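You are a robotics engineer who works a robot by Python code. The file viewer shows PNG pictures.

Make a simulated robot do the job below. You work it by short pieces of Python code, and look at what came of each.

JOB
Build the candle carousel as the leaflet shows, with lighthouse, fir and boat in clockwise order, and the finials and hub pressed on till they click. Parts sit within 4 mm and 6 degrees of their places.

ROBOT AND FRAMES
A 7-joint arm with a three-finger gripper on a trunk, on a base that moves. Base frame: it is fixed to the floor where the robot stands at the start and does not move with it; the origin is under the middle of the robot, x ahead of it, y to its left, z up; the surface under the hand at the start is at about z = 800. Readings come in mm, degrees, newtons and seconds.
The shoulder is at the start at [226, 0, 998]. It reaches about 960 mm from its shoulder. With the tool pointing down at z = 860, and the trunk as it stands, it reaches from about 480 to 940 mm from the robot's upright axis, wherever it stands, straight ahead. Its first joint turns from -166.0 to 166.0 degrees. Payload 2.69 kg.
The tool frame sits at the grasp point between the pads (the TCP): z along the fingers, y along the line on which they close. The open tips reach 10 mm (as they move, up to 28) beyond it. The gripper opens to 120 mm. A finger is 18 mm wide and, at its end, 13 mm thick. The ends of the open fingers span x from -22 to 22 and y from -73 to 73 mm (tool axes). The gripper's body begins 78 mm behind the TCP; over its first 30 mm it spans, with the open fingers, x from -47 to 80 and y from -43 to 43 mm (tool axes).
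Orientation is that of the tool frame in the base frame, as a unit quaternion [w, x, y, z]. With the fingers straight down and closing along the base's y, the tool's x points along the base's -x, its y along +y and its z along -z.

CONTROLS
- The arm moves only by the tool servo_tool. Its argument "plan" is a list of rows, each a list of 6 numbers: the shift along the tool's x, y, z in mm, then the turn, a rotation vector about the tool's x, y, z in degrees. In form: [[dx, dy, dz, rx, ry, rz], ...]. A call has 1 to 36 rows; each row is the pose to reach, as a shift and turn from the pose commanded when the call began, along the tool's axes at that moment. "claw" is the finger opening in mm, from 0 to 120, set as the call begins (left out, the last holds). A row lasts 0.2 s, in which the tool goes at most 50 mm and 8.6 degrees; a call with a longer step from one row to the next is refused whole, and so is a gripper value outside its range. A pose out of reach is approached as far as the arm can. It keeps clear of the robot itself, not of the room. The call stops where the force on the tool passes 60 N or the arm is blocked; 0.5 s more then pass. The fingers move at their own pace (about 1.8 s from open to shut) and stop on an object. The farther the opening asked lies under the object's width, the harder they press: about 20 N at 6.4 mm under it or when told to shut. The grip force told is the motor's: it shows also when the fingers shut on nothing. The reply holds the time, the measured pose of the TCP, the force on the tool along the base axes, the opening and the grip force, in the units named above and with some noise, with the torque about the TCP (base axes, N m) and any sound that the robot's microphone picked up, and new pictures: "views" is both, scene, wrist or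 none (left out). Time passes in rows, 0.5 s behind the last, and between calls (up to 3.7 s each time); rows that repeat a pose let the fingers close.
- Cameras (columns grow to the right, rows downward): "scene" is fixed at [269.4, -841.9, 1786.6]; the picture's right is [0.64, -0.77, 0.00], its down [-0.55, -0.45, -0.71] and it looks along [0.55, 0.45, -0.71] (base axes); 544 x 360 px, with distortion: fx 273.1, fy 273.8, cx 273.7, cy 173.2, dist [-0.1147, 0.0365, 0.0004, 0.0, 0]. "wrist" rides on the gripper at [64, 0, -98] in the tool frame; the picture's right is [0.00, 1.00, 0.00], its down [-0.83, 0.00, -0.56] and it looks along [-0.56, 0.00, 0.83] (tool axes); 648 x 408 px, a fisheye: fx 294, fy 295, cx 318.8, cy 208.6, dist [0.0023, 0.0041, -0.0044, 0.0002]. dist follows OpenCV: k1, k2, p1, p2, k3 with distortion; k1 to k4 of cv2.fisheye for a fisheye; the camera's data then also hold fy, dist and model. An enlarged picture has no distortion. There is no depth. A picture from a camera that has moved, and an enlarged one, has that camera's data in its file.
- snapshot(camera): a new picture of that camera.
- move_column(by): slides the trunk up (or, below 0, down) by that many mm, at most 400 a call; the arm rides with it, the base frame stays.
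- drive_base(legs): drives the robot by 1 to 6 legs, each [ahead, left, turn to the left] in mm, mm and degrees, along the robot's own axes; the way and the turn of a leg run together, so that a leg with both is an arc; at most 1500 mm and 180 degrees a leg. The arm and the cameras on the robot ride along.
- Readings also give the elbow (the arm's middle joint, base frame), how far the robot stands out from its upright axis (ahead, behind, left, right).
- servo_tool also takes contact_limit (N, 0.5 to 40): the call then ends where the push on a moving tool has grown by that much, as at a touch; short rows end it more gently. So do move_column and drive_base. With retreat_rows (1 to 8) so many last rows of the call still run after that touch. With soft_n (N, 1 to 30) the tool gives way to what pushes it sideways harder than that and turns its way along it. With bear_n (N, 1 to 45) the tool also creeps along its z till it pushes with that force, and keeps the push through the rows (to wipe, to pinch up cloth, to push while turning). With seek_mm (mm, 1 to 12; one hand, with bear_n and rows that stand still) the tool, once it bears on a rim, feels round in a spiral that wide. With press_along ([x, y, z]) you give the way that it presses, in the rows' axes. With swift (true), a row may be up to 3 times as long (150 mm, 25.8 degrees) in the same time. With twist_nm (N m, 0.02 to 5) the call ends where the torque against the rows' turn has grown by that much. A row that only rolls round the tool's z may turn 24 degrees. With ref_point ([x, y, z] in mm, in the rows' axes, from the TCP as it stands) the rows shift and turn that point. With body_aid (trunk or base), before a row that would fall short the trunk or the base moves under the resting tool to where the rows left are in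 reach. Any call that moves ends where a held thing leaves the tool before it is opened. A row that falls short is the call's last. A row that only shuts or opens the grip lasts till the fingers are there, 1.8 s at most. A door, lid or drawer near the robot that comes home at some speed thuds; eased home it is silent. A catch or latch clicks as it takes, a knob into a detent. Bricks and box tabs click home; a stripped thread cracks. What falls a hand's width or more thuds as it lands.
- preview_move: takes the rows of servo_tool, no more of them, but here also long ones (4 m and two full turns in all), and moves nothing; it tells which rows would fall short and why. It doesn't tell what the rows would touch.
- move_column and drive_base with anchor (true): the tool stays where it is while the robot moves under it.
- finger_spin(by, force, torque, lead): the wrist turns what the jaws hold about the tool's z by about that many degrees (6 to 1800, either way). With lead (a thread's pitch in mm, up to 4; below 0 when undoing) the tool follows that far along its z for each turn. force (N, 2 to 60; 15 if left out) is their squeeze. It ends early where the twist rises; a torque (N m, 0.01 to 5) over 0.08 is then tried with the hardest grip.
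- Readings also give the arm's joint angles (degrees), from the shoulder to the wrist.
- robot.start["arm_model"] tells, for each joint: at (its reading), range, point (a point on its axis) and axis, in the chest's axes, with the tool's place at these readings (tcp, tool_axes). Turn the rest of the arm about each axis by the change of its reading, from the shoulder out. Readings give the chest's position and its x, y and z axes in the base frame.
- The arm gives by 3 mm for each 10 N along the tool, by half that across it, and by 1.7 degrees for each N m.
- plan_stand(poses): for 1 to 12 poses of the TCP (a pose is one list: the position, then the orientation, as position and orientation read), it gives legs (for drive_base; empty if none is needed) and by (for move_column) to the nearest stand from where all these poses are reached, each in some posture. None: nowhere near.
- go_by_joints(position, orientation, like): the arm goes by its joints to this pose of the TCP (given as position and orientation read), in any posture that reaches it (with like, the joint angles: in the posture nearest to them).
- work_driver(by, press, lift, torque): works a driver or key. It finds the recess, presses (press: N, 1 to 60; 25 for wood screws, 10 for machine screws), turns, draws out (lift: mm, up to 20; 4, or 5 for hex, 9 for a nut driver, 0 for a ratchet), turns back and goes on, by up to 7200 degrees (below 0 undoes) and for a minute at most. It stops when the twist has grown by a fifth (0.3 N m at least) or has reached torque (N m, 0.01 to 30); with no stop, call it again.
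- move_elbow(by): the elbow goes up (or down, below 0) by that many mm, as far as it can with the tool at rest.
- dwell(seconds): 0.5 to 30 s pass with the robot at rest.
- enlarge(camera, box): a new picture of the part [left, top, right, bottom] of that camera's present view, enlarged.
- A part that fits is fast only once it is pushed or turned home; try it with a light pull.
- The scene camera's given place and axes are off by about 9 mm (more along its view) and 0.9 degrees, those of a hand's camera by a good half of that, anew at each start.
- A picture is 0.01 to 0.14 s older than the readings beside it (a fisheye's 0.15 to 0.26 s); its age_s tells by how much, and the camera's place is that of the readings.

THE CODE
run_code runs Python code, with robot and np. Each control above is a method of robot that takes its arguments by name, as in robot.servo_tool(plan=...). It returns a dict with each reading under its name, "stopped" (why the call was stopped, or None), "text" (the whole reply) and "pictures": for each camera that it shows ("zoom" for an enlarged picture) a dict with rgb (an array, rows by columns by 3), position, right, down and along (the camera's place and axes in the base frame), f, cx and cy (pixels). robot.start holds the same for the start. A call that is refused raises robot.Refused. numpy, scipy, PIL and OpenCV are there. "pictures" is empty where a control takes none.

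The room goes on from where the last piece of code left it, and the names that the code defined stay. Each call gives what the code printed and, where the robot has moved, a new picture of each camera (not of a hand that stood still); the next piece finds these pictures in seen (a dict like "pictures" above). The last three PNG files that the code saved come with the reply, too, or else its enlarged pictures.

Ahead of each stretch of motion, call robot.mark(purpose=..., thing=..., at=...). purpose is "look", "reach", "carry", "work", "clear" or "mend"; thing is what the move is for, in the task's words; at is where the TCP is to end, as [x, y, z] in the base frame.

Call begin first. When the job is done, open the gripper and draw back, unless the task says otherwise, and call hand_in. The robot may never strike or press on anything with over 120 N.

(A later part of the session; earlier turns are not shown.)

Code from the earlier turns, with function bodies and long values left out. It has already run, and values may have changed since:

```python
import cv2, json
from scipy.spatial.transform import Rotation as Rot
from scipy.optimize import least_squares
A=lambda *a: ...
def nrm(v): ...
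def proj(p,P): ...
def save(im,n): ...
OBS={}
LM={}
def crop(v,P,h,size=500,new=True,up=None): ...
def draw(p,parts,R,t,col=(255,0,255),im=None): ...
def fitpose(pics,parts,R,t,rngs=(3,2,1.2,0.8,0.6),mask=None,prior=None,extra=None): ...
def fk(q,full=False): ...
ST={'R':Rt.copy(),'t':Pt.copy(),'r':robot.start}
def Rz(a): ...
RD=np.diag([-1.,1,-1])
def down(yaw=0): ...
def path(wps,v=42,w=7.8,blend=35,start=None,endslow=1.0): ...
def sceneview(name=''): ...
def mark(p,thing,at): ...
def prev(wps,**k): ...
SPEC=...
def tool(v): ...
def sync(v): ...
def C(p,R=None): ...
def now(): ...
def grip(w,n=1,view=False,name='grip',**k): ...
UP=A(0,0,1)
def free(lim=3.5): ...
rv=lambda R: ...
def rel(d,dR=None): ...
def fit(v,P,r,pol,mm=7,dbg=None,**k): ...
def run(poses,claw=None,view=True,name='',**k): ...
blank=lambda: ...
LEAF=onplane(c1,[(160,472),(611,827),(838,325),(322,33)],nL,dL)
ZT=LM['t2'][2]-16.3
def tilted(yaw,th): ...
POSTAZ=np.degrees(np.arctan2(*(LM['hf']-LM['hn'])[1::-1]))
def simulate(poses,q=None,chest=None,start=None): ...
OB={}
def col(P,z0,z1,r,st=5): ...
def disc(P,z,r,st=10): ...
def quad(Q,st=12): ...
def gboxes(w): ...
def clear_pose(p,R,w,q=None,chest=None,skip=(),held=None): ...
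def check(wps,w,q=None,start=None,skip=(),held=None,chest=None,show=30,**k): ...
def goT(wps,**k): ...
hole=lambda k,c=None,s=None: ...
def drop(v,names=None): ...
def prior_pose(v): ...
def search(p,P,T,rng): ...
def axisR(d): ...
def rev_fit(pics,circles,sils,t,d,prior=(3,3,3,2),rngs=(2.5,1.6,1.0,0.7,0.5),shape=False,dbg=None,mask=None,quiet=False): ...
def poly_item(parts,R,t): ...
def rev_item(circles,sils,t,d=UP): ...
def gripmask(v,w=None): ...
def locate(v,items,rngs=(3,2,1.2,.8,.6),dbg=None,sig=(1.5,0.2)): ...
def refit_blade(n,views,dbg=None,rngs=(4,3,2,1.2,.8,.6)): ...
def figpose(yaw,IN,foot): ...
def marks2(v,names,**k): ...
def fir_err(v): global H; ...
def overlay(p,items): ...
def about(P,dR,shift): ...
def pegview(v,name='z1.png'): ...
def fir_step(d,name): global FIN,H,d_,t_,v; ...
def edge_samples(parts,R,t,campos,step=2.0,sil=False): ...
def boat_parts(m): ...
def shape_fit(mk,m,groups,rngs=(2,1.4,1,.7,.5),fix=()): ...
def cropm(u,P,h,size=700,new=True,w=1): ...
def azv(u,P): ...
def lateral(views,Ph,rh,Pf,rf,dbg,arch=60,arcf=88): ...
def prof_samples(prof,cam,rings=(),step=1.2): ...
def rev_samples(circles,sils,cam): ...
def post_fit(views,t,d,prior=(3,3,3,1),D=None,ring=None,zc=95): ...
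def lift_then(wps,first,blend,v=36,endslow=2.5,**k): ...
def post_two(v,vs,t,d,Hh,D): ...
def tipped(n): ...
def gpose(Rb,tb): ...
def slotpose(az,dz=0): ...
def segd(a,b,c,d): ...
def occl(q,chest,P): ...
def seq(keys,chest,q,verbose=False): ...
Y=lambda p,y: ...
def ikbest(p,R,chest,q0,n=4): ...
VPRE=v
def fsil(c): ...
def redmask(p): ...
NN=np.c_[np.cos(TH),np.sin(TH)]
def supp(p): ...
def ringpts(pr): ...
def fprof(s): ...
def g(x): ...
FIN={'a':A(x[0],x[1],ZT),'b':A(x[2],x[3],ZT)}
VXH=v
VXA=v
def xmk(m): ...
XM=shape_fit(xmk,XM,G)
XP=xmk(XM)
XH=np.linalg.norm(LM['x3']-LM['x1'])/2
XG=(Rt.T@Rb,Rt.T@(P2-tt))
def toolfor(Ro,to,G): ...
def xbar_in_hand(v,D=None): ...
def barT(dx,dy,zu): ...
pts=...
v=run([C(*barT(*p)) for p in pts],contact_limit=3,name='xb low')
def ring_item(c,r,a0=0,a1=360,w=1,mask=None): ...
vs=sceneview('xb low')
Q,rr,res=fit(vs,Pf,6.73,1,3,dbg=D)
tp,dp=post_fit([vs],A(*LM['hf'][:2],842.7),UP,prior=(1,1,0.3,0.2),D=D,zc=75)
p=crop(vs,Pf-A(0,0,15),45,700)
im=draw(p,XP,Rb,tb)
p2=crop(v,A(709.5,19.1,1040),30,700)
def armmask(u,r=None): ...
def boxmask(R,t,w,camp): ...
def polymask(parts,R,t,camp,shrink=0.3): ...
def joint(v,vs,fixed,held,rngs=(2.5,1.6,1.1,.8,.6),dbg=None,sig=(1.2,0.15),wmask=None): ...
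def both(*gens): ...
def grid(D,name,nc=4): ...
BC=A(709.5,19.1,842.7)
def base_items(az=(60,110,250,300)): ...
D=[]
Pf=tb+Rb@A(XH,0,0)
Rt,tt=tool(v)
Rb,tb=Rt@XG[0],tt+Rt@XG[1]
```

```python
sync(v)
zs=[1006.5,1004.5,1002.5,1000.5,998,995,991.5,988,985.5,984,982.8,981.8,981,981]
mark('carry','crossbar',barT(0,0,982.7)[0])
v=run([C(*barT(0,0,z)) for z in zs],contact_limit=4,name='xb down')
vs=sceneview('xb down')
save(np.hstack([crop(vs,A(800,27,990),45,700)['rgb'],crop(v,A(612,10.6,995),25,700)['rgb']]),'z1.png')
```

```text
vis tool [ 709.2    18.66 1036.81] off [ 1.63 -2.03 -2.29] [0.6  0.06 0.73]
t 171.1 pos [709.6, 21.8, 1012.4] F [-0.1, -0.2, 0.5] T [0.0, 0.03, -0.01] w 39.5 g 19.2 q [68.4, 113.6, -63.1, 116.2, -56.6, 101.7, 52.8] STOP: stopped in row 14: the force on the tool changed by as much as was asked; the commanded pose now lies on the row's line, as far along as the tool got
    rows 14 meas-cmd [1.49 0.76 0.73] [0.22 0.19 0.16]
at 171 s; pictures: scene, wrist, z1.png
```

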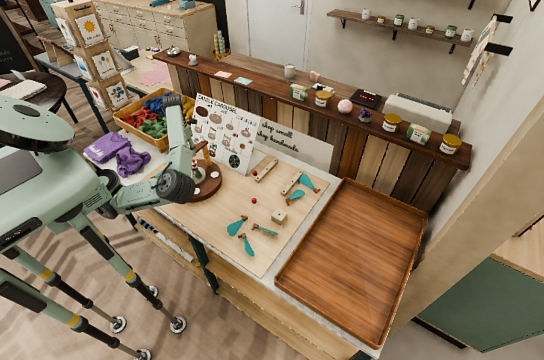

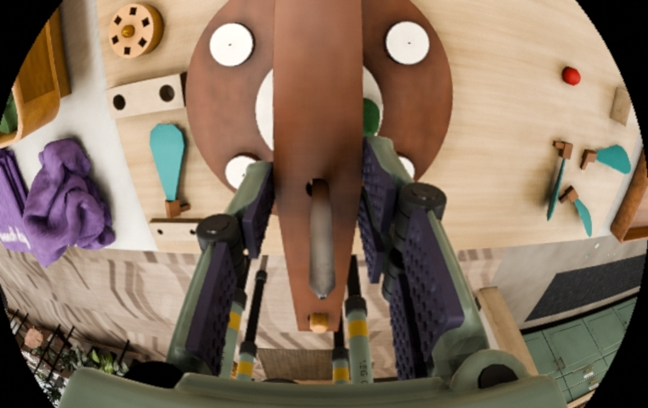

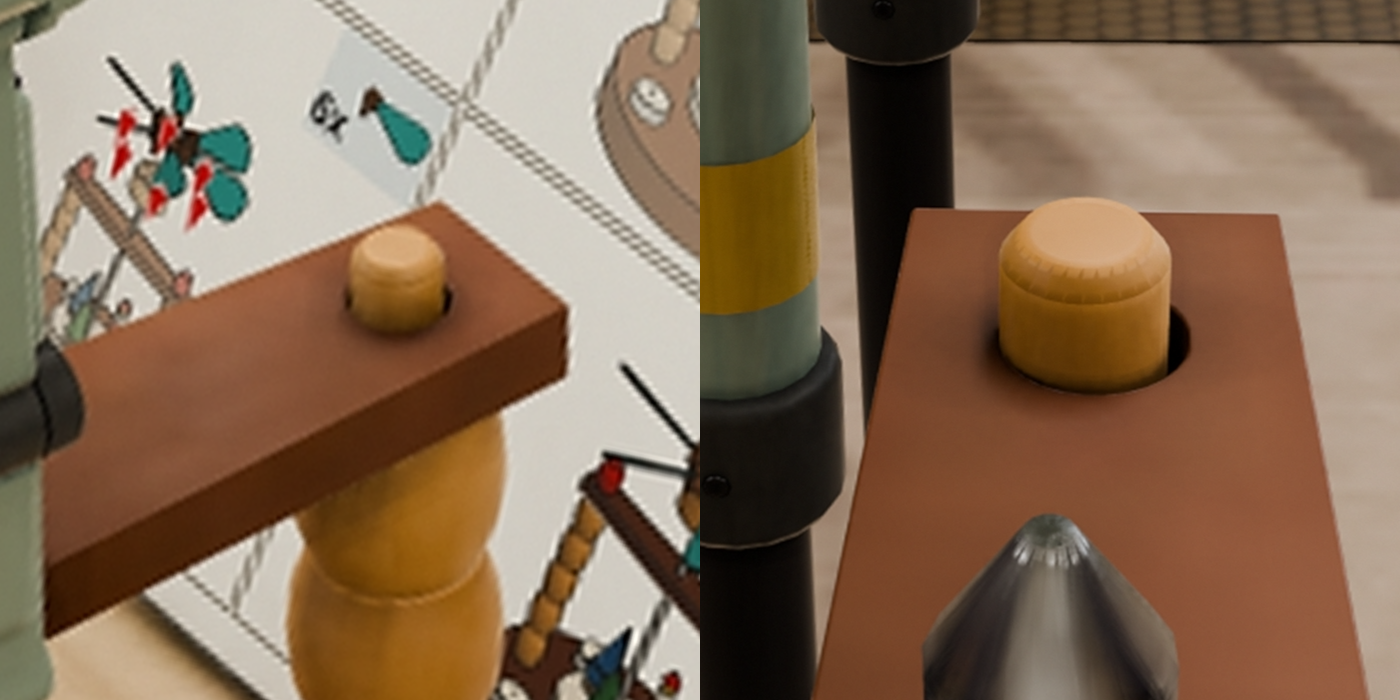

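```python
VXD=v
prior_pose(v); marks2(v,['tfl','tfr']); Rt,tt=tool(v); Rb,tb=Rt@XG[0],tt+Rt@XG[1]; Pf=tb+Rb@A(XH,0,0); D=[]
joint(v,vs,base_items(),[(poly_item(XP,Rb,tb),Pf-Rb@A(20,0,0),50)],dbg=D,wmask=polymask(XP,Rb,tb,v.t,-1))
Rt,tt=tool(v); Rb,tb=Rt@XG[0],tt+Rt@XG[1]; print('bar',tb,rv(Rb)); sync(v); XB=(Rb,tb)
crop(v,A(709.5,19,1050),14,300); crop(v,A(709.5,19,1020),25,300)
s=np.linspace(-108,108,37); OB['bar']=np.concatenate([np.c_[np.c_[s,sg*(np.interp(abs(s),[0,114],[20,14])-6),0*s-6]@Rb.T+tb,0*s+6.5] for sg in(-1,0,1)])
OB['ledge']=np.c_[np.linspace(LEAF[1],LEAF[2],100),np.full(100,2.)]
def rackpts(a,b):
    e=nrm(b-a); n=np.cross(UP,e); L=np.linalg.norm(b-a)
    return np.array([np.r_[a+e*s+n*u-UP*z,0] for s in np.arange(-12,L+13,3) for u in(-12,0,12) for z in (0,7,14)])
OB['rack1']=rackpts(LM['k1'],LM['k3']); OB['rack2']=rackpts(LM['k4'],LM['k6'])
# the leaflet's right edge, from the two near views
pp=crop(VXH,A(935,-139,890),70,600,new=False); p3=crop(VPRE,A(935,-139,890),70,600,new=False); p4=crop(VXA,A(915,-139,850),70,600,new=False); ims=[]
for p in (pp,p3,p4):
    im=p['rgb'].copy()
    for q in proj(p,OB['ledge'][::3,:3]): cv2.circle(im,(int(q[0]),int(q[1])),2,(255,0,255),-1)
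    ims.append(im)
save(np.hstack(ims),'z1.png')
for yaw in (80,88,95,103):
    for th in (0,8,12,16,20):
        R=tilted(yaw,th); zc=2+22*np.sin(np.radians(th)); p=FIN['a']+A(0,0,9)+R[:,2]*((9-zc)/np.cos(np.radians(th))-28)
        o=clear_pose(p,R,30,skip=('fa',)); print(yaw,th,{k:(round(d),n) for k,(d,n) in sorted(o.items(),key=lambda a:a[1][0])[:4]})
```

```text
pnp ['tfl', 'tfr'] [] d [ 0.25 -0.57 -1.4   0.03  0.1  -0.  ] res [0.16 0.12]
  joint: shift [ 0.52 -0.4  -0.68] [0.05 0.2  0.05] rms 0.048
bar [710.44  20.53 994.34] [-0.31  0.27  4.71]
  vis tool [ 710.75   20.53 1011.09] off [ 2.64 -0.51 -3.5 ] [0.28 0.31 0.48]
80 0 {'body': (-2, 'ledge'), 'knuckle': (-1, 'ledge'), 'box': (0, 'leaflet'), 'finger': (1, 'ledge')}
80 8 {'box': (-2, 'ledge'), 'finger': (2, 'table'), 'body': (3, 'ledge'), 'knuckle': (6, 'ledge')}
80 12 {'finger': (2, 'table'), 'box': (2, 'ledge'), 'knuckle': (9, 'ledge'), 'body': (11, 'ledge')}
80 16 {'finger': (2, 'table'), 'box': (12, 'ledge'), 'knuckle': (13, 'ledge'), 'body': (19, 'ledge')}
80 20 {'finger': (2, 'table'), 'knuckle': (17, 'ledge'), 'box': (23, 'ledge'), 'link': (27, 'ledge')}
88 0 {'body': (-2, 'ledge'), 'box': (0, 'leaflet'), 'finger': (2, 'table'), 'knuckle': (3, 'ledge')}
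88 8 {'body': (0, 'ledge'), 'box': (1, 'ledge'), 'finger': (2, 'table'), 'knuckle': (8, 'ledge')}
88 12 {'finger': (2, 'table'), 'box': (4, 'ledge'), 'body': (8, 'ledge'), 'knuckle': (12, 'ledge')}
88 16 {'finger': (2, 'table'), 'box': (10, 'ledge'), 'knuckle': (15, 'ledge'), 'body': (17, 'ledge')}
88 20 {'finger': (1, 'rack1'), 'knuckle': (19, 'rack1'), 'box': (20, 'ledge'), 'body': (25, 'ledge')}
95 0 {'body': (-2, 'ledge'), 'finger': (2, 'table'), 'box': (2, 'leaflet'), 'knuckle': (5, 'ledge')}
95 8 {'body': (-2, 'ledge'), 'finger': (2, 'table'), 'box': (4, 'ledge'), 'knuckle': (11, 'ledge')}
95 12 {'finger': (1, 'rack1'), 'body': (6, 'ledge'), 'box': (7, 'ledge'), 'knuckle': (14, 'ledge')}
95 16 {'finger': (0, 'rack1'), 'box': (10, 'ledge'), 'body': (14, 'ledge'), 'knuckle': (18, 'ledge')}
95 20 {'finger': (0, 'rack1'), 'box': (18, 'ledge'), 'knuckle': (19, 'rack1'), 'body': (22, 'ledge')}
103 0 {'body': (-2, 'ledge'), 'finger': (1, 'rack1'), 'knuckle': (8, 'ledge'), 'box': (9, 'leaflet')}
103 8 {'body': (-2, 'ledge'), 'finger': (0, 'rack1'), 'box': (8, 'ledge'), 'knuckle': (14, 'ledge')}
103 12 {'finger': (0, 'rack1'), 'body': (2, 'ledge'), 'box': (10, 'ledge'), 'knuckle': (17, 'ledge')}
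103 16 {'finger': (0, 'rack1'), 'body': (10, 'ledge'), 'box': (13, 'ledge'), 'knuckle': (20, 'rack1')}
103 20 {'finger': (0, 'rack1'), 'box': (17, 'ledge'), 'body': (18, 'ledge'), 'knuckle': (19, 'rack1')}
at 171 s; pictures: z1.png
```

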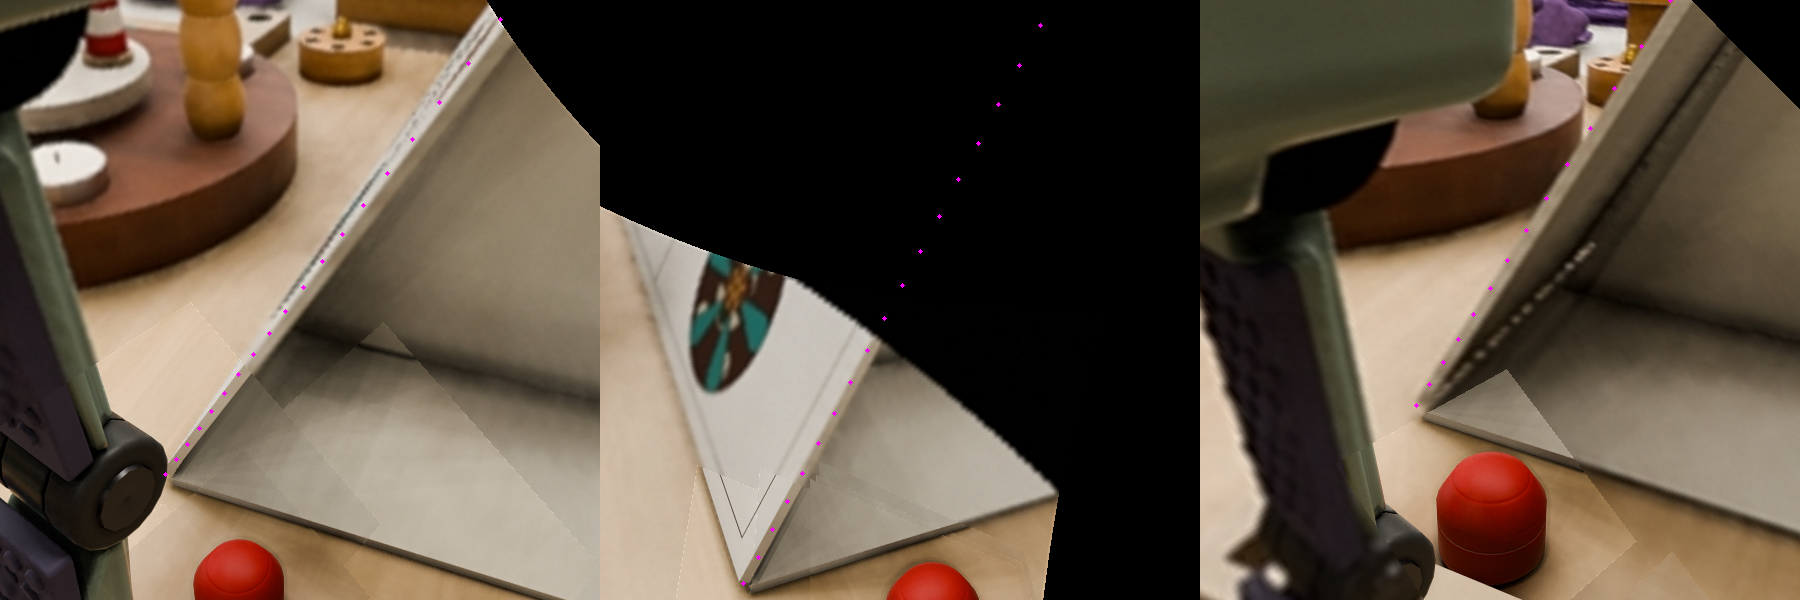

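```python
def fgrasp(c,yaw,th,zlow=2.2,zc=10):
    R=tilted(yaw,th); zt=zlow+22*np.sin(np.radians(th)); return c+A(0,0,zc)+R[:,2]*((zc-zt)/np.cos(np.radians(th))-28),R
for yaw in (60,68,75,82):
    for th in (12,14,16):
        p,R=fgrasp(FIN['a'],yaw,th)
        o=clear_pose(p,R,29,skip=('fa','table')); print(yaw,th,{k:(round(d,1),n) for k,(d,n) in sorted(o.items(),key=lambda a:a[1][0])[:4]})
pa,Ra=fgrasp(FIN['a'],-282,14); R_,t_=now(); ph=pa-Ra[:,2]*45
wps=[(A(t_[0],t_[1],1112),R_),(A(800,-170,1080),down(-225)),(ph+A(-12,-22,45),Ra),(ph,Ra)]
q1,st1=check(wps,48,blend=[14,70,25],show=60,skip=('bar',)); check([(pa,Ra)],30,q=q1,start=st1,skip=('fa',),v=5)
print(np.array([p for p,_ in path(wps,start=now(),blend=[14,70,25])])[:7].round(1))
prev([C(*w) for w in wps],blend=[14,70,25])
```

```text
60 12 {'knuckle': (0.2, 'ledge'), 'finger': (1.3, 'rack1'), 'box': (8.3, 'ledge'), 'link': (10.9, 'ledge')}
60 14 {'finger': (0.8, 'rack1'), 'knuckle': (2.2, 'ledge'), 'link': (13.3, 'ledge'), 'box': (13.5, 'ledge')}
60 16 {'finger': (0.3, 'rack1'), 'knuckle': (4.3, 'ledge'), 'link': (15.9, 'ledge'), 'box': (18.8, 'ledge')}
68 12 {'finger': (3.5, 'ledge'), 'knuckle': (4.0, 'ledge'), 'box': (6.4, 'ledge'), 'body': (12.7, 'ledge')}
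68 14 {'finger': (3.1, 'rack1'), 'knuckle': (5.9, 'ledge'), 'box': (11.6, 'ledge'), 'link': (16.2, 'ledge')}
68 16 {'finger': (2.6, 'rack1'), 'knuckle': (7.9, 'ledge'), 'box': (16.8, 'ledge'), 'link': (18.7, 'ledge')}
75 12 {'box': (4.0, 'ledge'), 'finger': (4.7, 'ledge'), 'knuckle': (7.0, 'ledge'), 'body': (11.8, 'ledge')}
75 14 {'finger': (5.3, 'ledge'), 'knuckle': (8.8, 'ledge'), 'box': (9.0, 'ledge'), 'body': (16.0, 'ledge')}
75 16 {'finger': (4.8, 'rack1'), 'knuckle': (10.8, 'ledge'), 'box': (14.2, 'ledge'), 'body': (20.3, 'ledge')}
82 12 {'box': (1.6, 'ledge'), 'finger': (5.5, 'rack1'), 'knuckle': (9.7, 'ledge'), 'body': (10.1, 'ledge')}
82 14 {'finger': (4.8, 'rack1'), 'box': (6.2, 'ledge'), 'knuckle': (11.4, 'ledge'), 'body': (14.3, 'ledge')}
82 16 {'finger': (4.2, 'rack1'), 'box': (11.2, 'ledge'), 'knuckle': (13.3, 'ledge'), 'body': (18.6, 'ledge')}
 rows 20 err 0.2 q [ 59. 104. -93.  64. -63.  89. 108.] margin [ 91.   4.  54.  33. 101.   4.  64.] maxstep 6.0 elbow [ 558. -246. 1086.]
    {'link': (7, 'spindle', 0), 'finger': (15, 'ledge', 19), 'knuckle': (20, 'spindle', 0), 'box': (31, 'ledge', 19), 'body': (33, 'ledge', 19), 'camera': (57, 'spindle', 0)}
 rows 11 err 0.0 q [ 59. 101. -95.  67. -65.  85. 110.] margin [105.  20.  52.  62.  99.  26.  62.] maxstep 0.0 elbow [ 559. -250. 1066.]
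    {'finger': (2, 'table', 10), 'box': (8, 'ledge', 10), 'knuckle': (10, 'ledge', 10), 'body': (15, 'ledge', 10), 'link': (19, 'ledge', 10)}
[[ 710.7   20.5 1024.7]
 [ 710.7   20.5 1060.5]
 [ 710.8   20.4 1100.8]
 [ 721.5   -2.5 1108.1]
 [ 735.   -31.2 1103.3]
 [ 748.5  -60.  1098.5]
 [ 761.9  -88.7 1093.7]]
20 every row is in reach
at 171 s; pictures: scene, wrist
```

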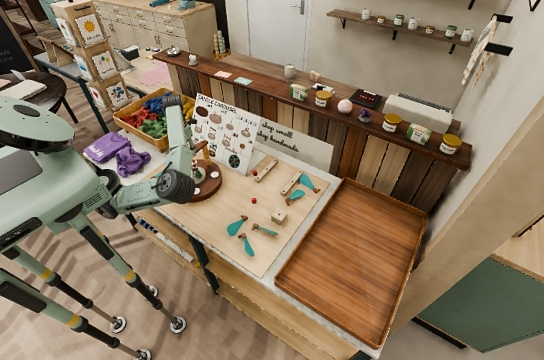

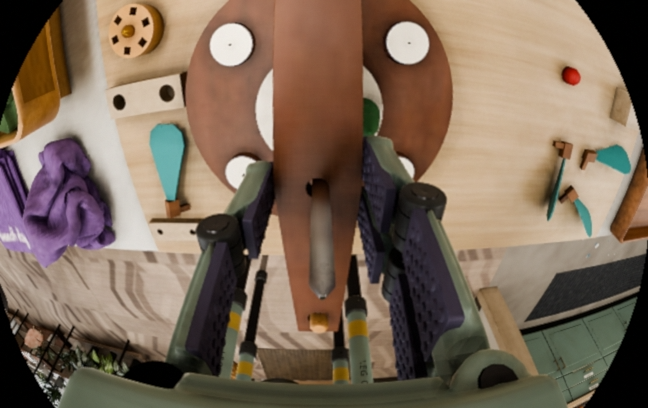

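```python
pa,Ra=fgrasp(FIN['a'],-283,15); ph=pa-Ra[:,2]*42
wps=[(A(t_[0],t_[1],1112),R_),(A(800,-170,1080),down(-225)),(ph+A(-12,-22,45),Ra),(ph,Ra)]
mark('clear','crossbar',A(t_[0],t_[1],1112)); grip(48)
mark('reach','finial',pa)
v=goT(wps,blend=[14,70,25],claw=48,name='fa hover',endslow=2,hold=1); free()
prior_pose(v); marks2(v,['k1','k2','k3','tfr']); sync(v); vs=sceneview('fa hover')
save(crop(vs,A(709.5,19,960),150,800)['rgb'],'z1.png')
```

```text
t 171.7 pos [709.6, 21.8, 1012.4] F [0.29, -0.03, 0.04] T [0.01, -0.04, 0.03] w 48.2 g 0.2 q [68.5, 113.6, -63.1, 116.2, -56.6, 101.7, 52.8] STOP: None
    rows 1 meas-cmd [ 1.49  0.76 -2.2 ] [0.22 0.19 0.16]
t 176.3 pos [928.4, -186.1, 883.5] F [-0.1, -0.2, 0.2] T [0.0, 0.0, -0.01] w 48.2 g 0.1 q [59.9, 102.4, -90.6, 65.7, -64.3, 89.3, 110.2] STOP: None
    rows 22 meas-cmd [ 1.27  1.51 -4.55] [0.4  0.18 0.03]
  pnp ['k1', 'k2', 'k3', 'tfr'] [] d [ 0.42  0.9  -1.22  0.09  0.03  0.1 ] res [0.02 0.07 0.07 0.09]
  vis tool [ 928.66 -186.36  883.61] off [ 1.53  1.24 -4.45] [0.33 0.17 0.26]
at 176 s; pictures: scene, wrist, z1.png
```

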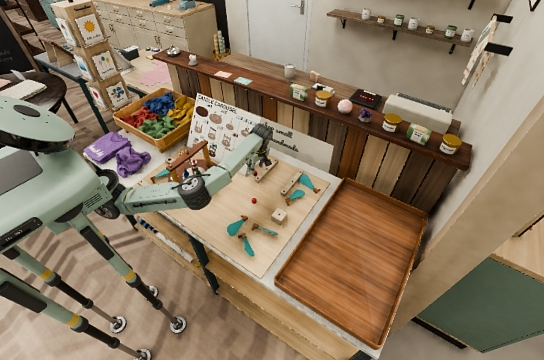

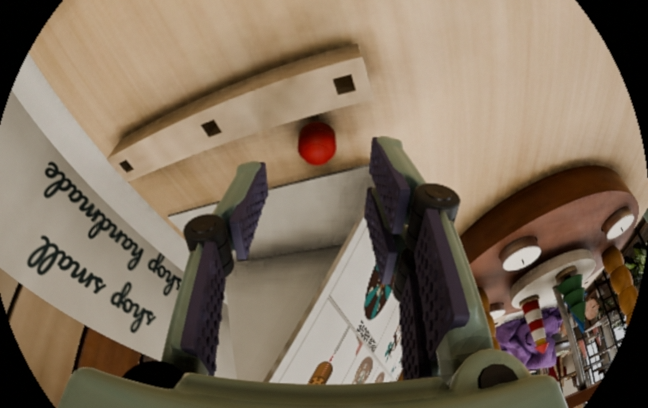

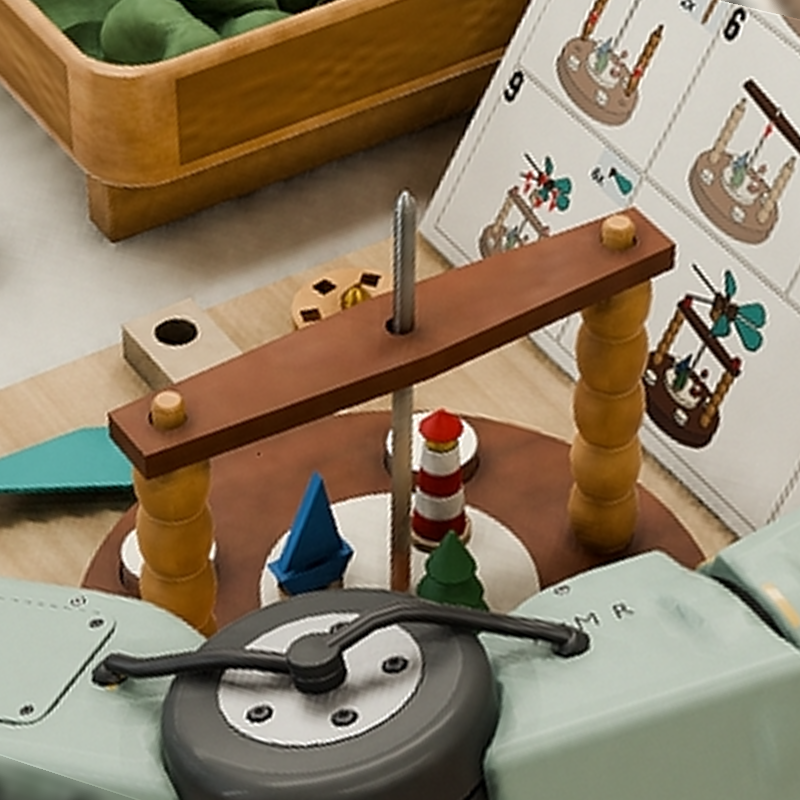

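```python
VFA=v; VSA=vs
def redmask(p):
    f=cv2.GaussianBlur(p['rgb'].astype(np.float32),(0,0),1.0)+3; m=(f[...,1]/f[...,0]<0.5).astype(np.uint8)
    n,lab,stt,cen=cv2.connectedComponentsWithStats(m); k=1+stt[1:,4].argmax(); return lab==k
cen=FIN['a']+A(0,0,11)
obs=[('b',crop(VPRE,FIN['b']+A(0,0,11),20,600),1),('a',crop(VPRE,cen,20,600),1),('a',crop(v,cen,20,600),1),('a',crop(VXH,cen,20,600),1),('a',crop(VXA,cen,20,600),1)]
SU=[supp(p) for _,p,_ in obs]
def fprof(s): return [(s[6],s[0]),(s[1],s[0]),(s[2],s[3]),(s[4],s[5])]
def g(x):
    P=ringpts(fprof(x[4:])); c={'a':A(x[0],x[1],ZT),'b':A(x[2],x[3],ZT)}
    return np.r_[np.concatenate([((proj(p,P+c[n])@NN.T).max(0)-s)/15*w for (n,p,w),s in zip(obs,SU)]),0.2*(x[9]-0.5)]
so=least_squares(g,np.r_[FIN['a'][:2],FIN['b'][:2],11.3,14,20,8,23.5,0.5,0.1],loss='cauchy',f_scale=.15); x=so.x; print(x.round(2),np.median(np.abs(so.fun)))
FIN={'a':A(x[0],x[1],ZT),'b':A(x[2],x[3],ZT)}; FP=fprof(x[4:]); D=[]
for n,p,w in obs:
    im=p['rgb'].copy()
    for q in proj(p,ringpts(FP)[::2]+FIN[n]): cv2.circle(im,(int(q[0]*16),int(q[1]*16)),16,(0,255,255),-1,cv2.LINE_AA,4)
    D.append(im)
Rb,tb=XB; pics=[crop(vs,tb+Rb@A(s,0,-4),50,600) for s in (-80,0,80)]
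R2,t2,e=fitpose(pics,XP,Rb,tb,rngs=(2,1.4,1,.8),prior=(1,.3),extra=lambda R,t:np.r_[(t[2]-994.3)*10,R[2,0]*1000,R[2,1]*500]); print('bar',t2,rv(R2),e); XB=(R2,t2)
PINP={'prof':[(0.5,6),(8,6),(9.4,4.8)]}; PINR=[[9.4,4.8,-180,180,.5],[0,6,-70,70,.3]]
for n in ('hn','hf'):
    c=A(*LM[n][:2],994.3); t,d=rev_fit([crop(vs,c+A(0,0,5),16,400)],PINR,PINP,c,UP,prior=(2,2,0.1,0.05),dbg=D,rngs=(1.6,1.2,1,.8)); print(n,t-c)
grid(D+[draw(pics[0],XP,R2,t2)],'z1.png')
```

```text
[ 933.52 -171.11  801.75 -284.72   11.32   13.8    19.76    7.92   22.89    0.5     0.65] 0.07027470590303271
bar [710.08  19.79 994.29] [-0.02  0.01  4.82] 0.07647348443455478
  rev [612.36  10.29 994.3 ] tilt [0. 0.] rms 0.087
hn [ 0.44 -0.33 -0.  ]
  rev [807.17  27.53 994.3 ] tilt [-0. -0.] rms 0.097
hf [ 0.02 -0.01  0.  ]
at 176 s; pictures: z1.png
```

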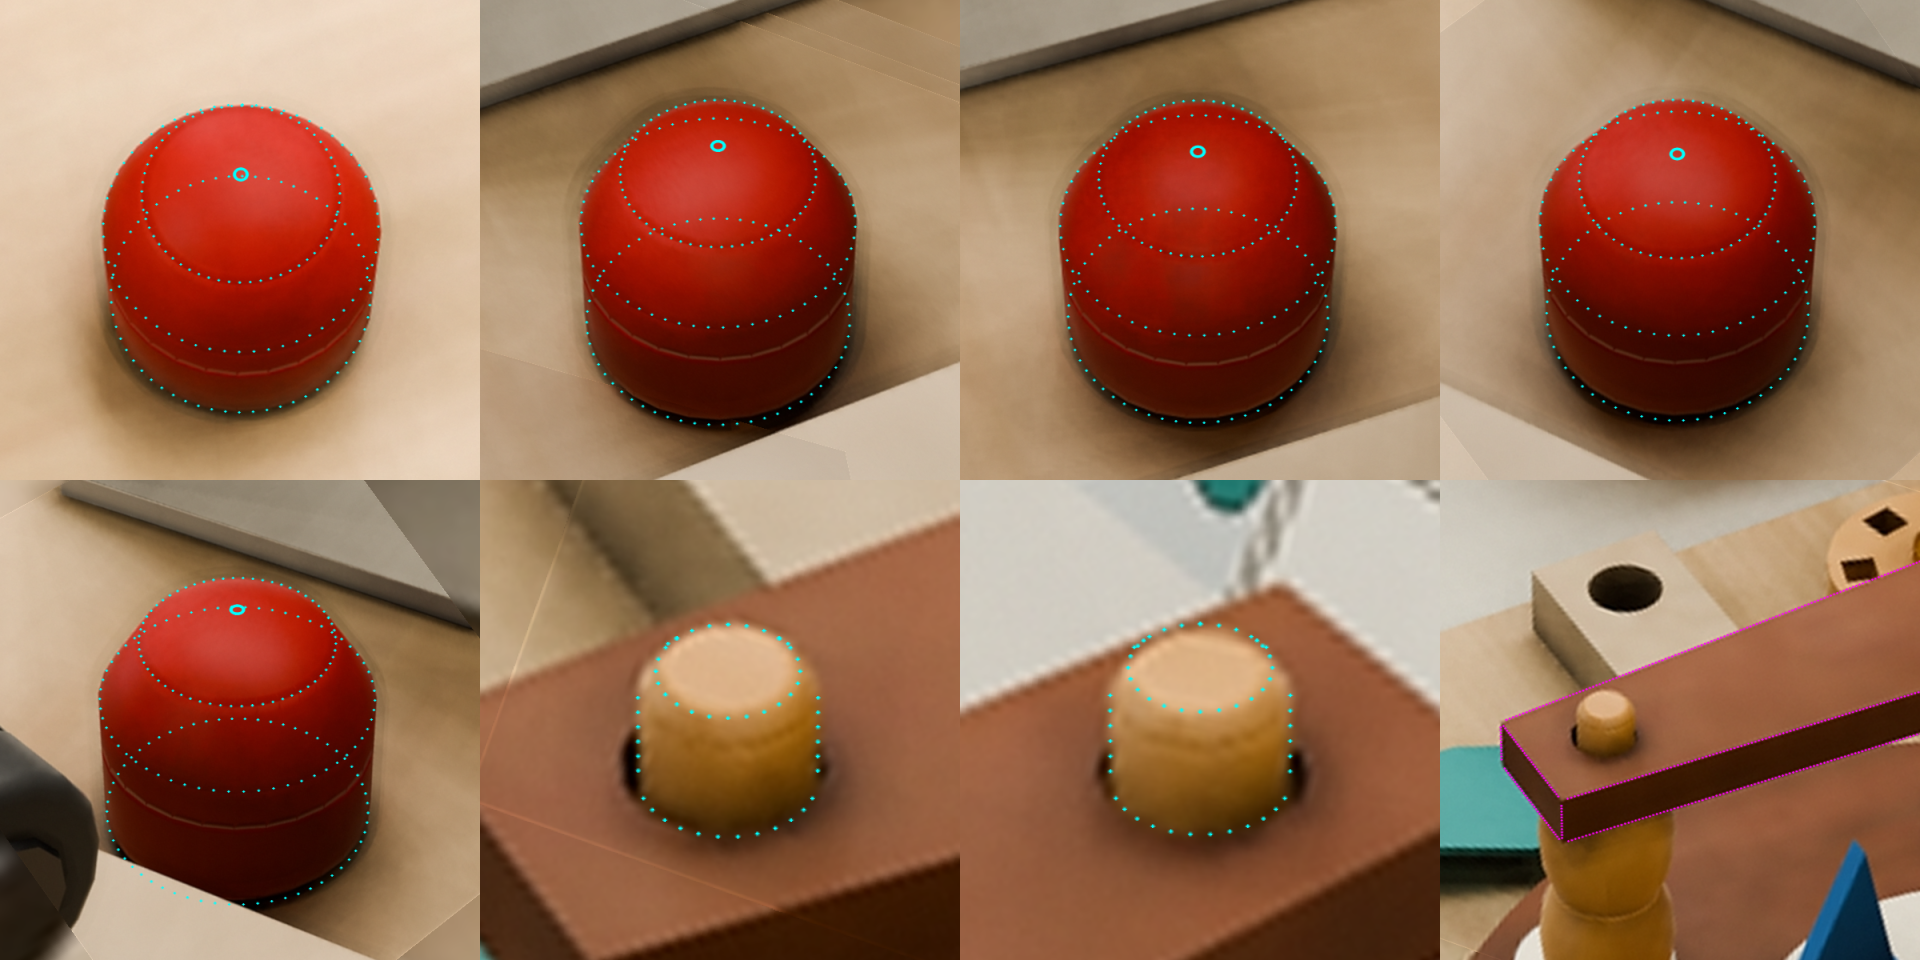

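```python
pa,Ra=fgrasp(FIN['a'],-283,15,zlow=2.6,zc=11)
mark('reach','finial',pa)
v=goT([(pa-Ra[:,2]*24,Ra),(pa,Ra)],v=8,blend=6,claw=30,contact_limit=4,hold=1,name='fa at'); free()
prior_pose(v); marks2(v,['k1','k2','k3']); sync(v); print(tool(v)[1]-pa,(FIN['a']+A(0,0,11)-tool(v)[1])@tool(v)[0])
save(crop(v,FIN['a']+A(0,0,11),35,700)['rgb'],'z1.png')
```

```text
t 178.6 pos [932.7, -178.0, 845.6] F [-0.1, 0.1, 0.5] T [-0.01, -0.04, 0.0] w 30.1 g 0.0 q [59.7, 99.7, -92.5, 67.8, -66.1, 85.7, 111.1] STOP: None
    rows 8 meas-cmd [ 2.18  0.71 -3.23] [ 0.45  0.04 -0.19]
  pnp ['k1', 'k2', 'k3'] [] d [ 0.38  0.62 -1.9   0.03  0.01  0.08] res [0.03 0.05 0.03]
  vis tool [ 932.01 -178.48  843.29] off [ 1.49  0.22 -5.54] [0.35 0.05 0.02]
[-0.04 -1.02 -1.1 ] [-1.23  0.27 24.4 ]
at 179 s; pictures: scene, wrist, z1.png
```

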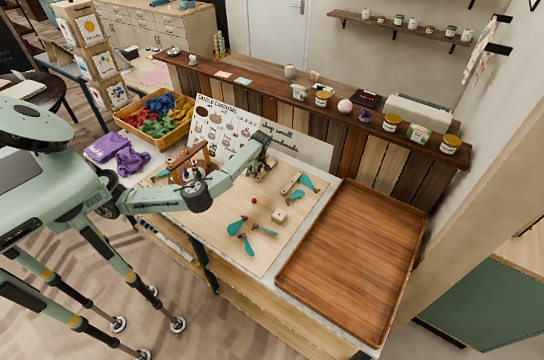

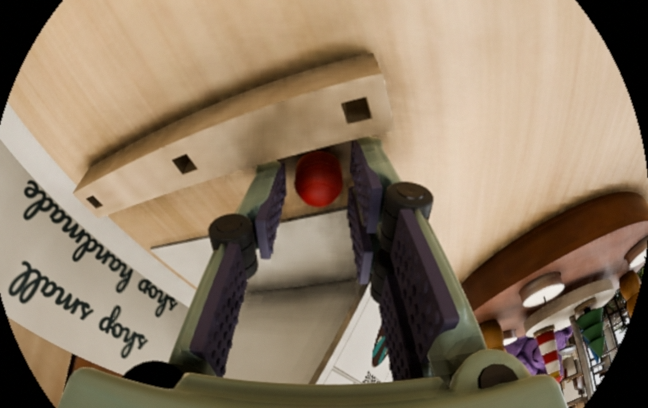

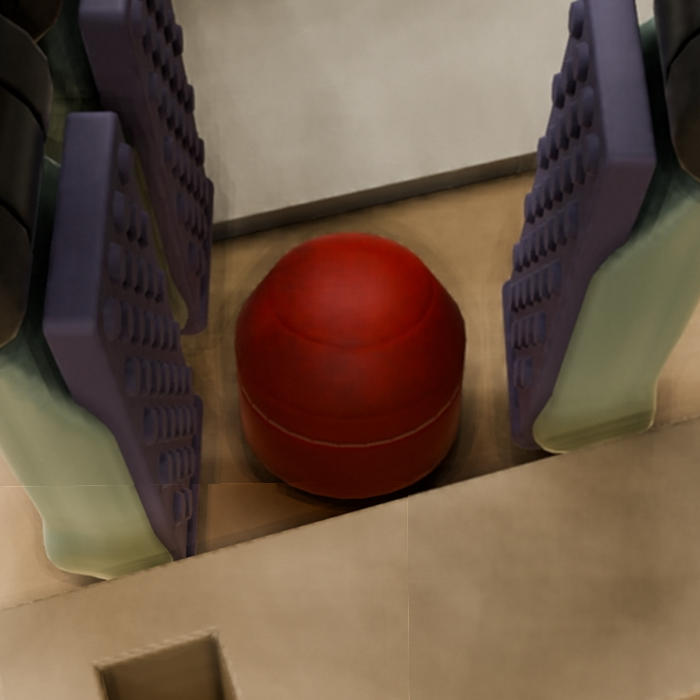

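```python
v=run([rel([0.2,1.0,0])]*5,claw=13,name='fa grip')
prior_pose(v); marks2(v,['k1','k2','k3']); sync(v)
FPROF={'prof':[(0,11.32),(13.2,11.32),(19.1,7.92),(22.2,0.5)]}; FRING=[[0,11.32,-70,70,1],[9.3,11.32,-60,60,.5],[19.1,7.92,-90,90,.3],[19.1,7.92,130,230,1]]
def fin_fit(views,t,d,prior=(2,2,2,3),D=None,rngs=(1.6,1.1,.8,.6,.5),ring=None):
    pics=[cropm(u,t+d*11,20,600) if u.cam=='wrist' else crop(u,t+d*11,20,600) for u in views]; Rt,tt=now()
    ms={id(p):(boxmask(Rt,tt,ST['r']['gripper_width'],u.t),armmask(u)) for p,u in zip(pics,views) if u.cam=='scene'}
    return rev_fit(pics,ring or FRING,FPROF,t,d,prior=prior,dbg=D,rngs=rngs,mask=lambda p,P:p['mask'](p,None,P) if 'mask' in p else ms[id(p)][0](P)*ms[id(p)][1](P))
D=[]; 
t,d,c_=rev_fit([crop(u,FIN['a']+A(0,0,11),20,600) for u in (VFA,VXH,VPRE)],FRING,FPROF,FIN['a']+A(0,0,.6),UP,prior=(1,1,1,0.05),rngs=(1.2,.8,.6,.5),shape=True,dbg=D); print(np.round(c_,2))
t,d=fin_fit([v],FIN['a']+A(0,0,.6),UP,D=D,prior=(2,2,0.5,4)); grid(D,'z1.png')
```

```text
t 179.6 pos [932.0, -176.7, 845.8] F [0.09, -0.04, 0.01] T [-0.03, 0.0, 0.03] w 22.3 g 16.4 q [59.6, 99.6, -92.5, 67.8, -66.1, 85.9, 110.7] STOP: None
    rows 5 meas-cmd [ 1.28  1.01 -3.03] [0.35 0.07 0.31]
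  pnp ['k1', 'k2', 'k3'] [] d [ 0.86 -0.05 -0.5   0.01 -0.07  0.04] res [0.02 0.05 0.03]
  vis tool [ 932.6  -176.55  843.72] off [ 1.88  1.15 -5.11] [0.37 0.03 0.51]
  rev [ 933.51 -171.05  809.56] tilt [-0.   -0.01] rms 0.095
[[  0.    11.32 -70.    70.     1.  ]
 [  9.3   11.32 -60.    60.     0.5 ]
 [ 19.1    7.92 -90.    90.     0.3 ]
 [ 19.1    7.92 130.   230.     1.  ]]
  rev [ 934.22 -169.88  809.42] tilt [-0.86 -3.43] rms 0.077
at 180 s; pictures: scene, wrist, z1.png
```

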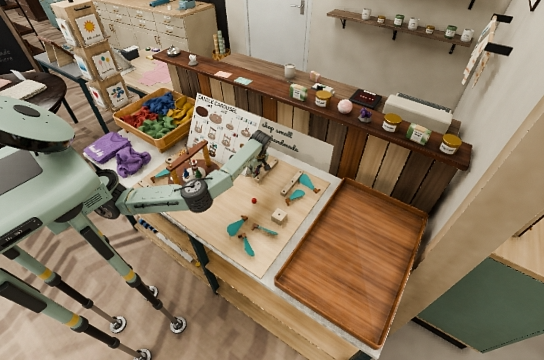

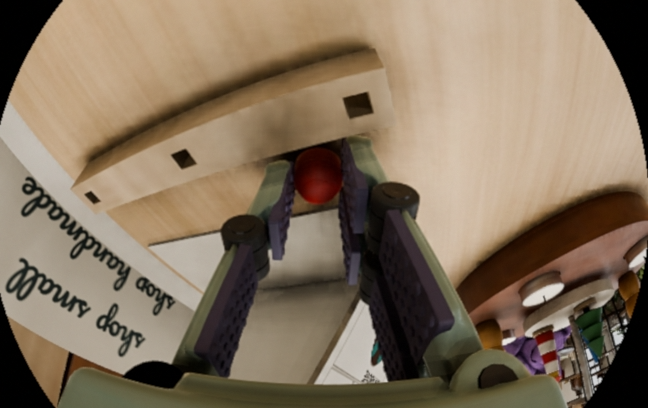

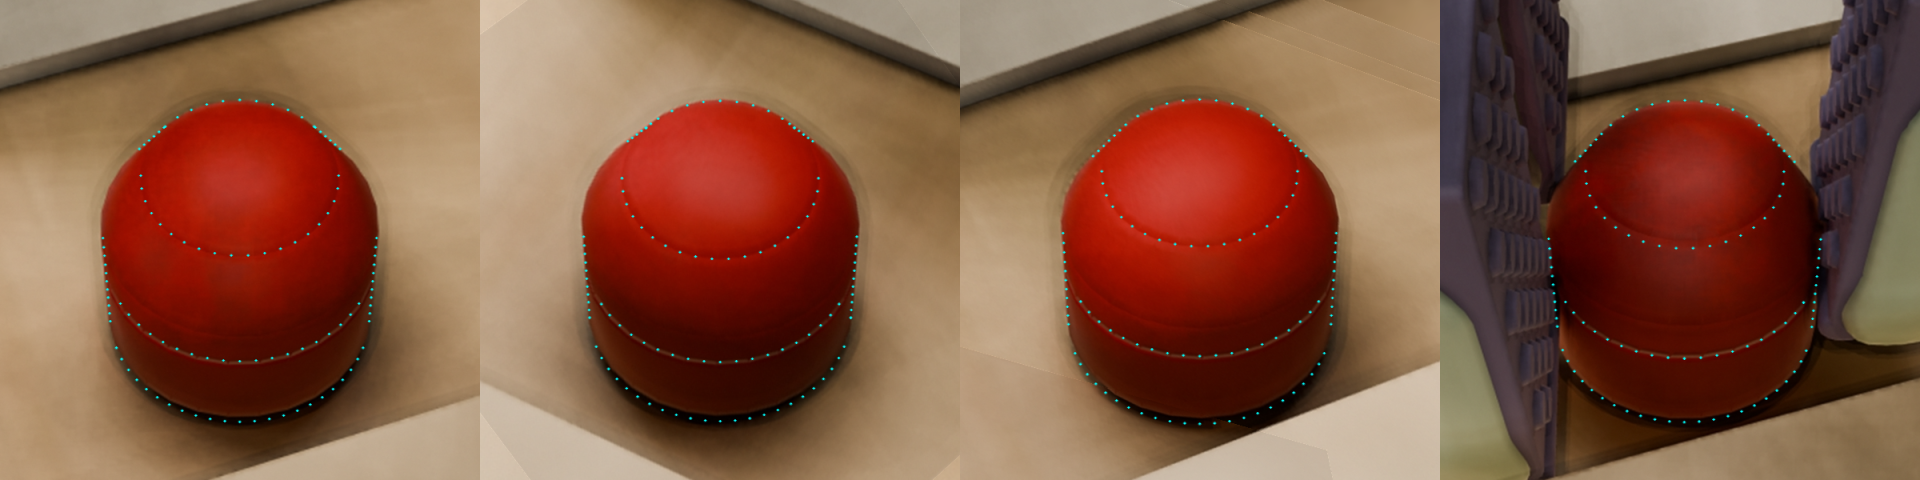

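```python
D=[]; VFG=v
pics=[crop(u,FIN['a']+A(0,0,11),20,600) for u in (VFA,VXH,VPRE,VXA)]
c0_=[[1.4,11.32,-60,60,1],[9.9,11.32,-60,60,.7],[19.8,7.92,-90,90,.4],[19.8,7.92,140,220,1]]
t,d,c_=rev_fit(pics[:3],c0_,[(3,11.32,13,11.32,1)],FIN['a'],UP,prior=(1,1,0.01,0.02),rngs=(.6,.5,.4),shape=True,dbg=D); print(np.round(c_,2))
t1,d1=rev_fit([cropm(v,FIN['a']+A(0,0,11),20,600)],c_,[(3,11.32,13,11.32,.5)],FIN['a'],UP,prior=(2,2,.5,4),rngs=(1.2,.8,.6,.4),dbg=D)
Rt,tt=tool(v); print('in hand: axis',d1@Rt,'centre',(t1+d1*11-tt)@Rt)
grid(D,'z1.png')
```

```text
rev [ 933.5  -171.1   809.04] tilt [-0.  0.] rms 0.042
[[  1.49  11.38 -60.    60.     1.  ]
 [  9.56  11.4  -60.    60.     0.7 ]
 [ 19.69   7.95 -90.    90.     0.4 ]
 [ 19.58   7.97 140.   220.     1.  ]]
  rev [ 934.05 -170.82  809.07] tilt [-0.26  0.05] rms 0.04
in hand: axis [-0.26  0.   -0.97] centre [ 0.44 -0.03 24.37]
at 180 s; pictures: z1.png
```

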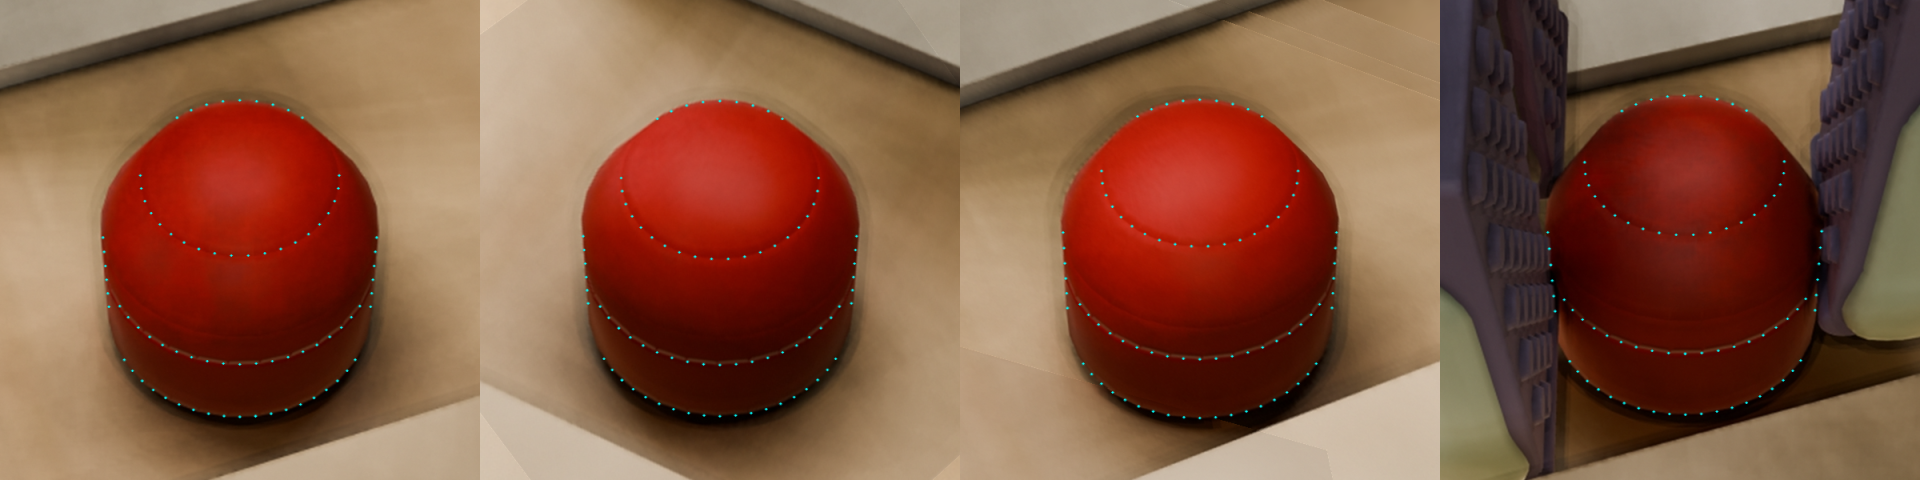

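```python
FC=[[1.49,11.38,-60,60,1],[9.56,11.4,-60,60,.7],[19.65,7.96,-90,90,.4],[19.6,7.96,140,220,1]]; FS=[(3,11.32,13,11.32,.6)]
def fin_fit(views,t,d,prior=(2,2,2,3),D=None,rngs=(1.4,1,.7,.5,.4)):
    pics=[cropm(u,t+d*11,20,600) if u.cam=='wrist' else crop(u,t+d*11,20,600) for u in views]; Rt,tt=now()
    ms={id(p):(boxmask(Rt,tt,ST['r']['gripper_width'],u.t),armmask(u)) for p,u in zip(pics,views) if u.cam=='scene'}
    return rev_fit(pics,FC,FS,t,d,prior=prior,dbg=D,rngs=rngs,mask=lambda p,P:p['mask'](p,None,P) if 'mask' in p else ms[id(p)][0](P)*ms[id(p)][1](P))
from scipy.spatial.transform import Rotation as Rot
def upright(d):
    ax=np.cross(d,UP); s=np.linalg.norm(ax); return np.eye(3) if s<1e-9 else Rot.from_rotvec(ax/s*np.arcsin(s)).as_matrix()
FG=(d1@Rt,(t1-tt)@Rt)    # axis and foot in the tool frame
def finT(P,yaw,th):
    R=tilted(yaw,th); R=upright(R@FG[0])@R; return P-R@FG[1],R
PIN={'f':A(807.17,27.55,994.3),'n':A(612.3,10.4,994.3)}
Pt,Rt2=finT(PIN['f']+A(0,0,9.4+6),-262,15); R_,t_=now()
HELD=np.r_[FG[1]+FG[0]*8,13][None]
wps=[(t_-R_[:,2]*55,R_),(A(850,-140,1020),tilted(-273,15)),(Pt+A(6,-25,14),Rt2),(Pt,Rt2)]
check(wps,22.3,held=HELD,skip=('fa','table'),blend=[20,70,14],show=45,v=36,endslow=2.5)
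prev([C(*w) for w in wps],blend=[20,70,14],v=36); print(Pt)
print(np.array([p for p,_ in path(wps,start=now(),blend=[20,70,14],v=36,endslow=2.5)]).round(1))
```

```text
rows 14 err 0.2 q [ 62. 118. -74.  92. -48.  95. 122.] margin [97.  6. 55. 55. 98. 16. 50.] maxstep 4.0 elbow [ 524. -227. 1174.]
    {'held': (0, 'post1', 13), 'finger': (6, 'rack1', 0), 'knuckle': (12, 'ledge', 0), 'box': (12, 'ledge', 0), 'body': (19, 'ledge', 0), 'link': (22, 'ledge', 0)}
13 every row is in reach
[ 808.01   21.7  1044.34]
[[ 931.9 -179.6  855.3]
 [ 929.5 -187.1  886.2]
 [ 915.8 -181.9  917.8]
 [ 897.6 -170.3  946.1]
 [ 879.5 -158.3  974.2]
 [ 862.3 -140.7  999.8]
 [ 847.5 -116.  1020.4]
 [ 836.   -85.8 1034.8]
 [ 827.2  -53.5 1044.2]
 [ 820.1  -26.4 1051.9]
 [ 814.5   -4.9 1055.9]
 [ 810.8   10.1 1050.8]
 [ 808.8   18.6 1046.1]
 [ 808.    21.7 1044.3]]
at 180 s; pictures: scene, wrist
```

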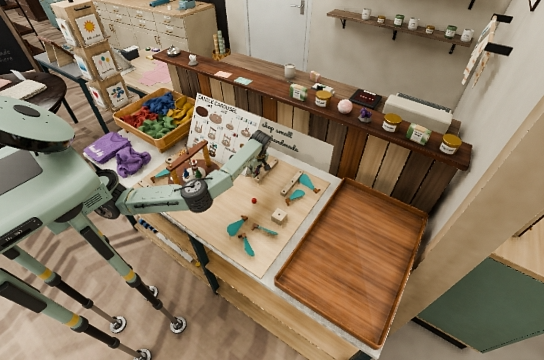

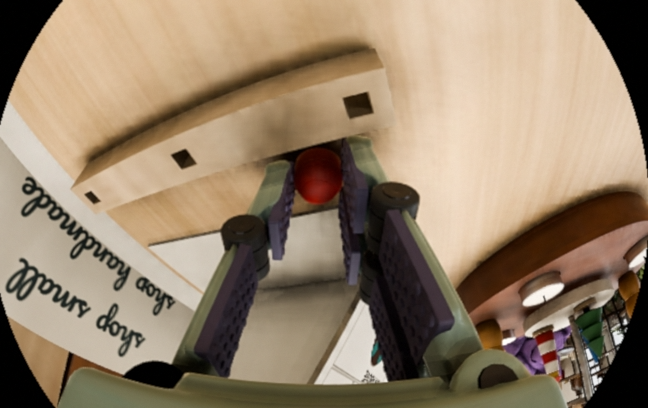

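```python
Pt,Rt2=finT(PIN['f']+A(0,0,9.4+4),-262,15)
wps=[(t_-R_[:,2]*55,R_),(A(850,-140,1020),tilted(-273,15)),(Pt+A(6,-25,12),Rt2),(Pt,Rt2)]
mark('carry','finial',Pt)
ps=[rel(-R_[:,2]*4)]+path([C(*w) for w in wps],blend=[20,70,14],v=36,endslow=2.5); ps+=[ps[-1]]*2
v=run(ps,name='fa over'); free(); vs=sceneview('fa over')
prior_pose(v); marks2(v,['tfl','tfr','tnr','tnl'],name='z1.png')
Rb,tb=XB; D=[]
def pin_item(c):
    def gen(cam): P,T,W,I=prof_samples(PINP['prof'],cam-c,[[9.4,4.8,-100,100,.5],[8,6,-70,70,.3]]); return P+c,T,W
    return gen
def cylmask(c,d,r,z0,z1,camp):
    def m(P):
        u=camp-P; u/=np.linalg.norm(u,axis=1)[:,None]; X=P[:,None]+u[:,None]*np.arange(1,150,1.)[None,:,None]-c; z=X@d
        return ~((z>z0)&(z<z1)&(np.linalg.norm(X-z[...,None]*d,axis=2)<r)).any(1)
    return m
Rt,tt=tool(v); fm=cylmask(tt+Rt@FG[1],Rt@FG[0],12.3,0,23,v.t)
joint(v,vs,[(poly_item(XP,Rb,tb),PIN['f'],35),(poly_item(XP,Rb,tb),PIN['f']-Rb[:,0]*65,35)],[],dbg=D,wmask=fm)
sync(v); Rt,tt=tool(v)
t1,d1=fin_fit([v],tt+Rt@FG[1],Rt@FG[0],D=D,prior=(1,1,.4,2)); print('finial foot',t1-PIN['f'],'slip',(t1-tt)@Rt-FG[1])
D.append(crop(vs,PIN['f']+A(0,0,15),35,480)['rgb']); grid(D,'z2.png')
```

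```text
t 183.1 pos [806.7, 20.5, 1044.8] F [0.15, 0.06, -0.57] T [-0.02, 0.03, 0.0] w 22.0 g 16.0 q [61.2, 114.5, -71.4, 92.4, -50.5, 98.0, 124.5] STOP: None
    rows 17 meas-cmd [ 0.57 -0.05 -2.66] [ 0.36  0.31 -0.16]
  pnp ['tnr'] ['tfl:rej', 'tfr:out', 'tnl:rej'] d [ 0.27  0.18 -0.16 -0.02 -0.05 -0.03] res [0.02]
  joint: shift [-0.58 -0.81 -1.35] [ 0.13  0.03 -0.12] rms 0.036
  vis tool [ 807.21   19.33 1043.72] off [ 1.08 -1.22 -3.74] [0.49 0.25 0.04]
  rev [ 806.22   25.37 1009.06] tilt [ 0.2  -0.25] rms 0.032
finial foot [-0.95 -2.18 14.76] slip [-0.11  0.04  0.07]
at 183 s; pictures: scene, wrist, z1.png, z2.png
```

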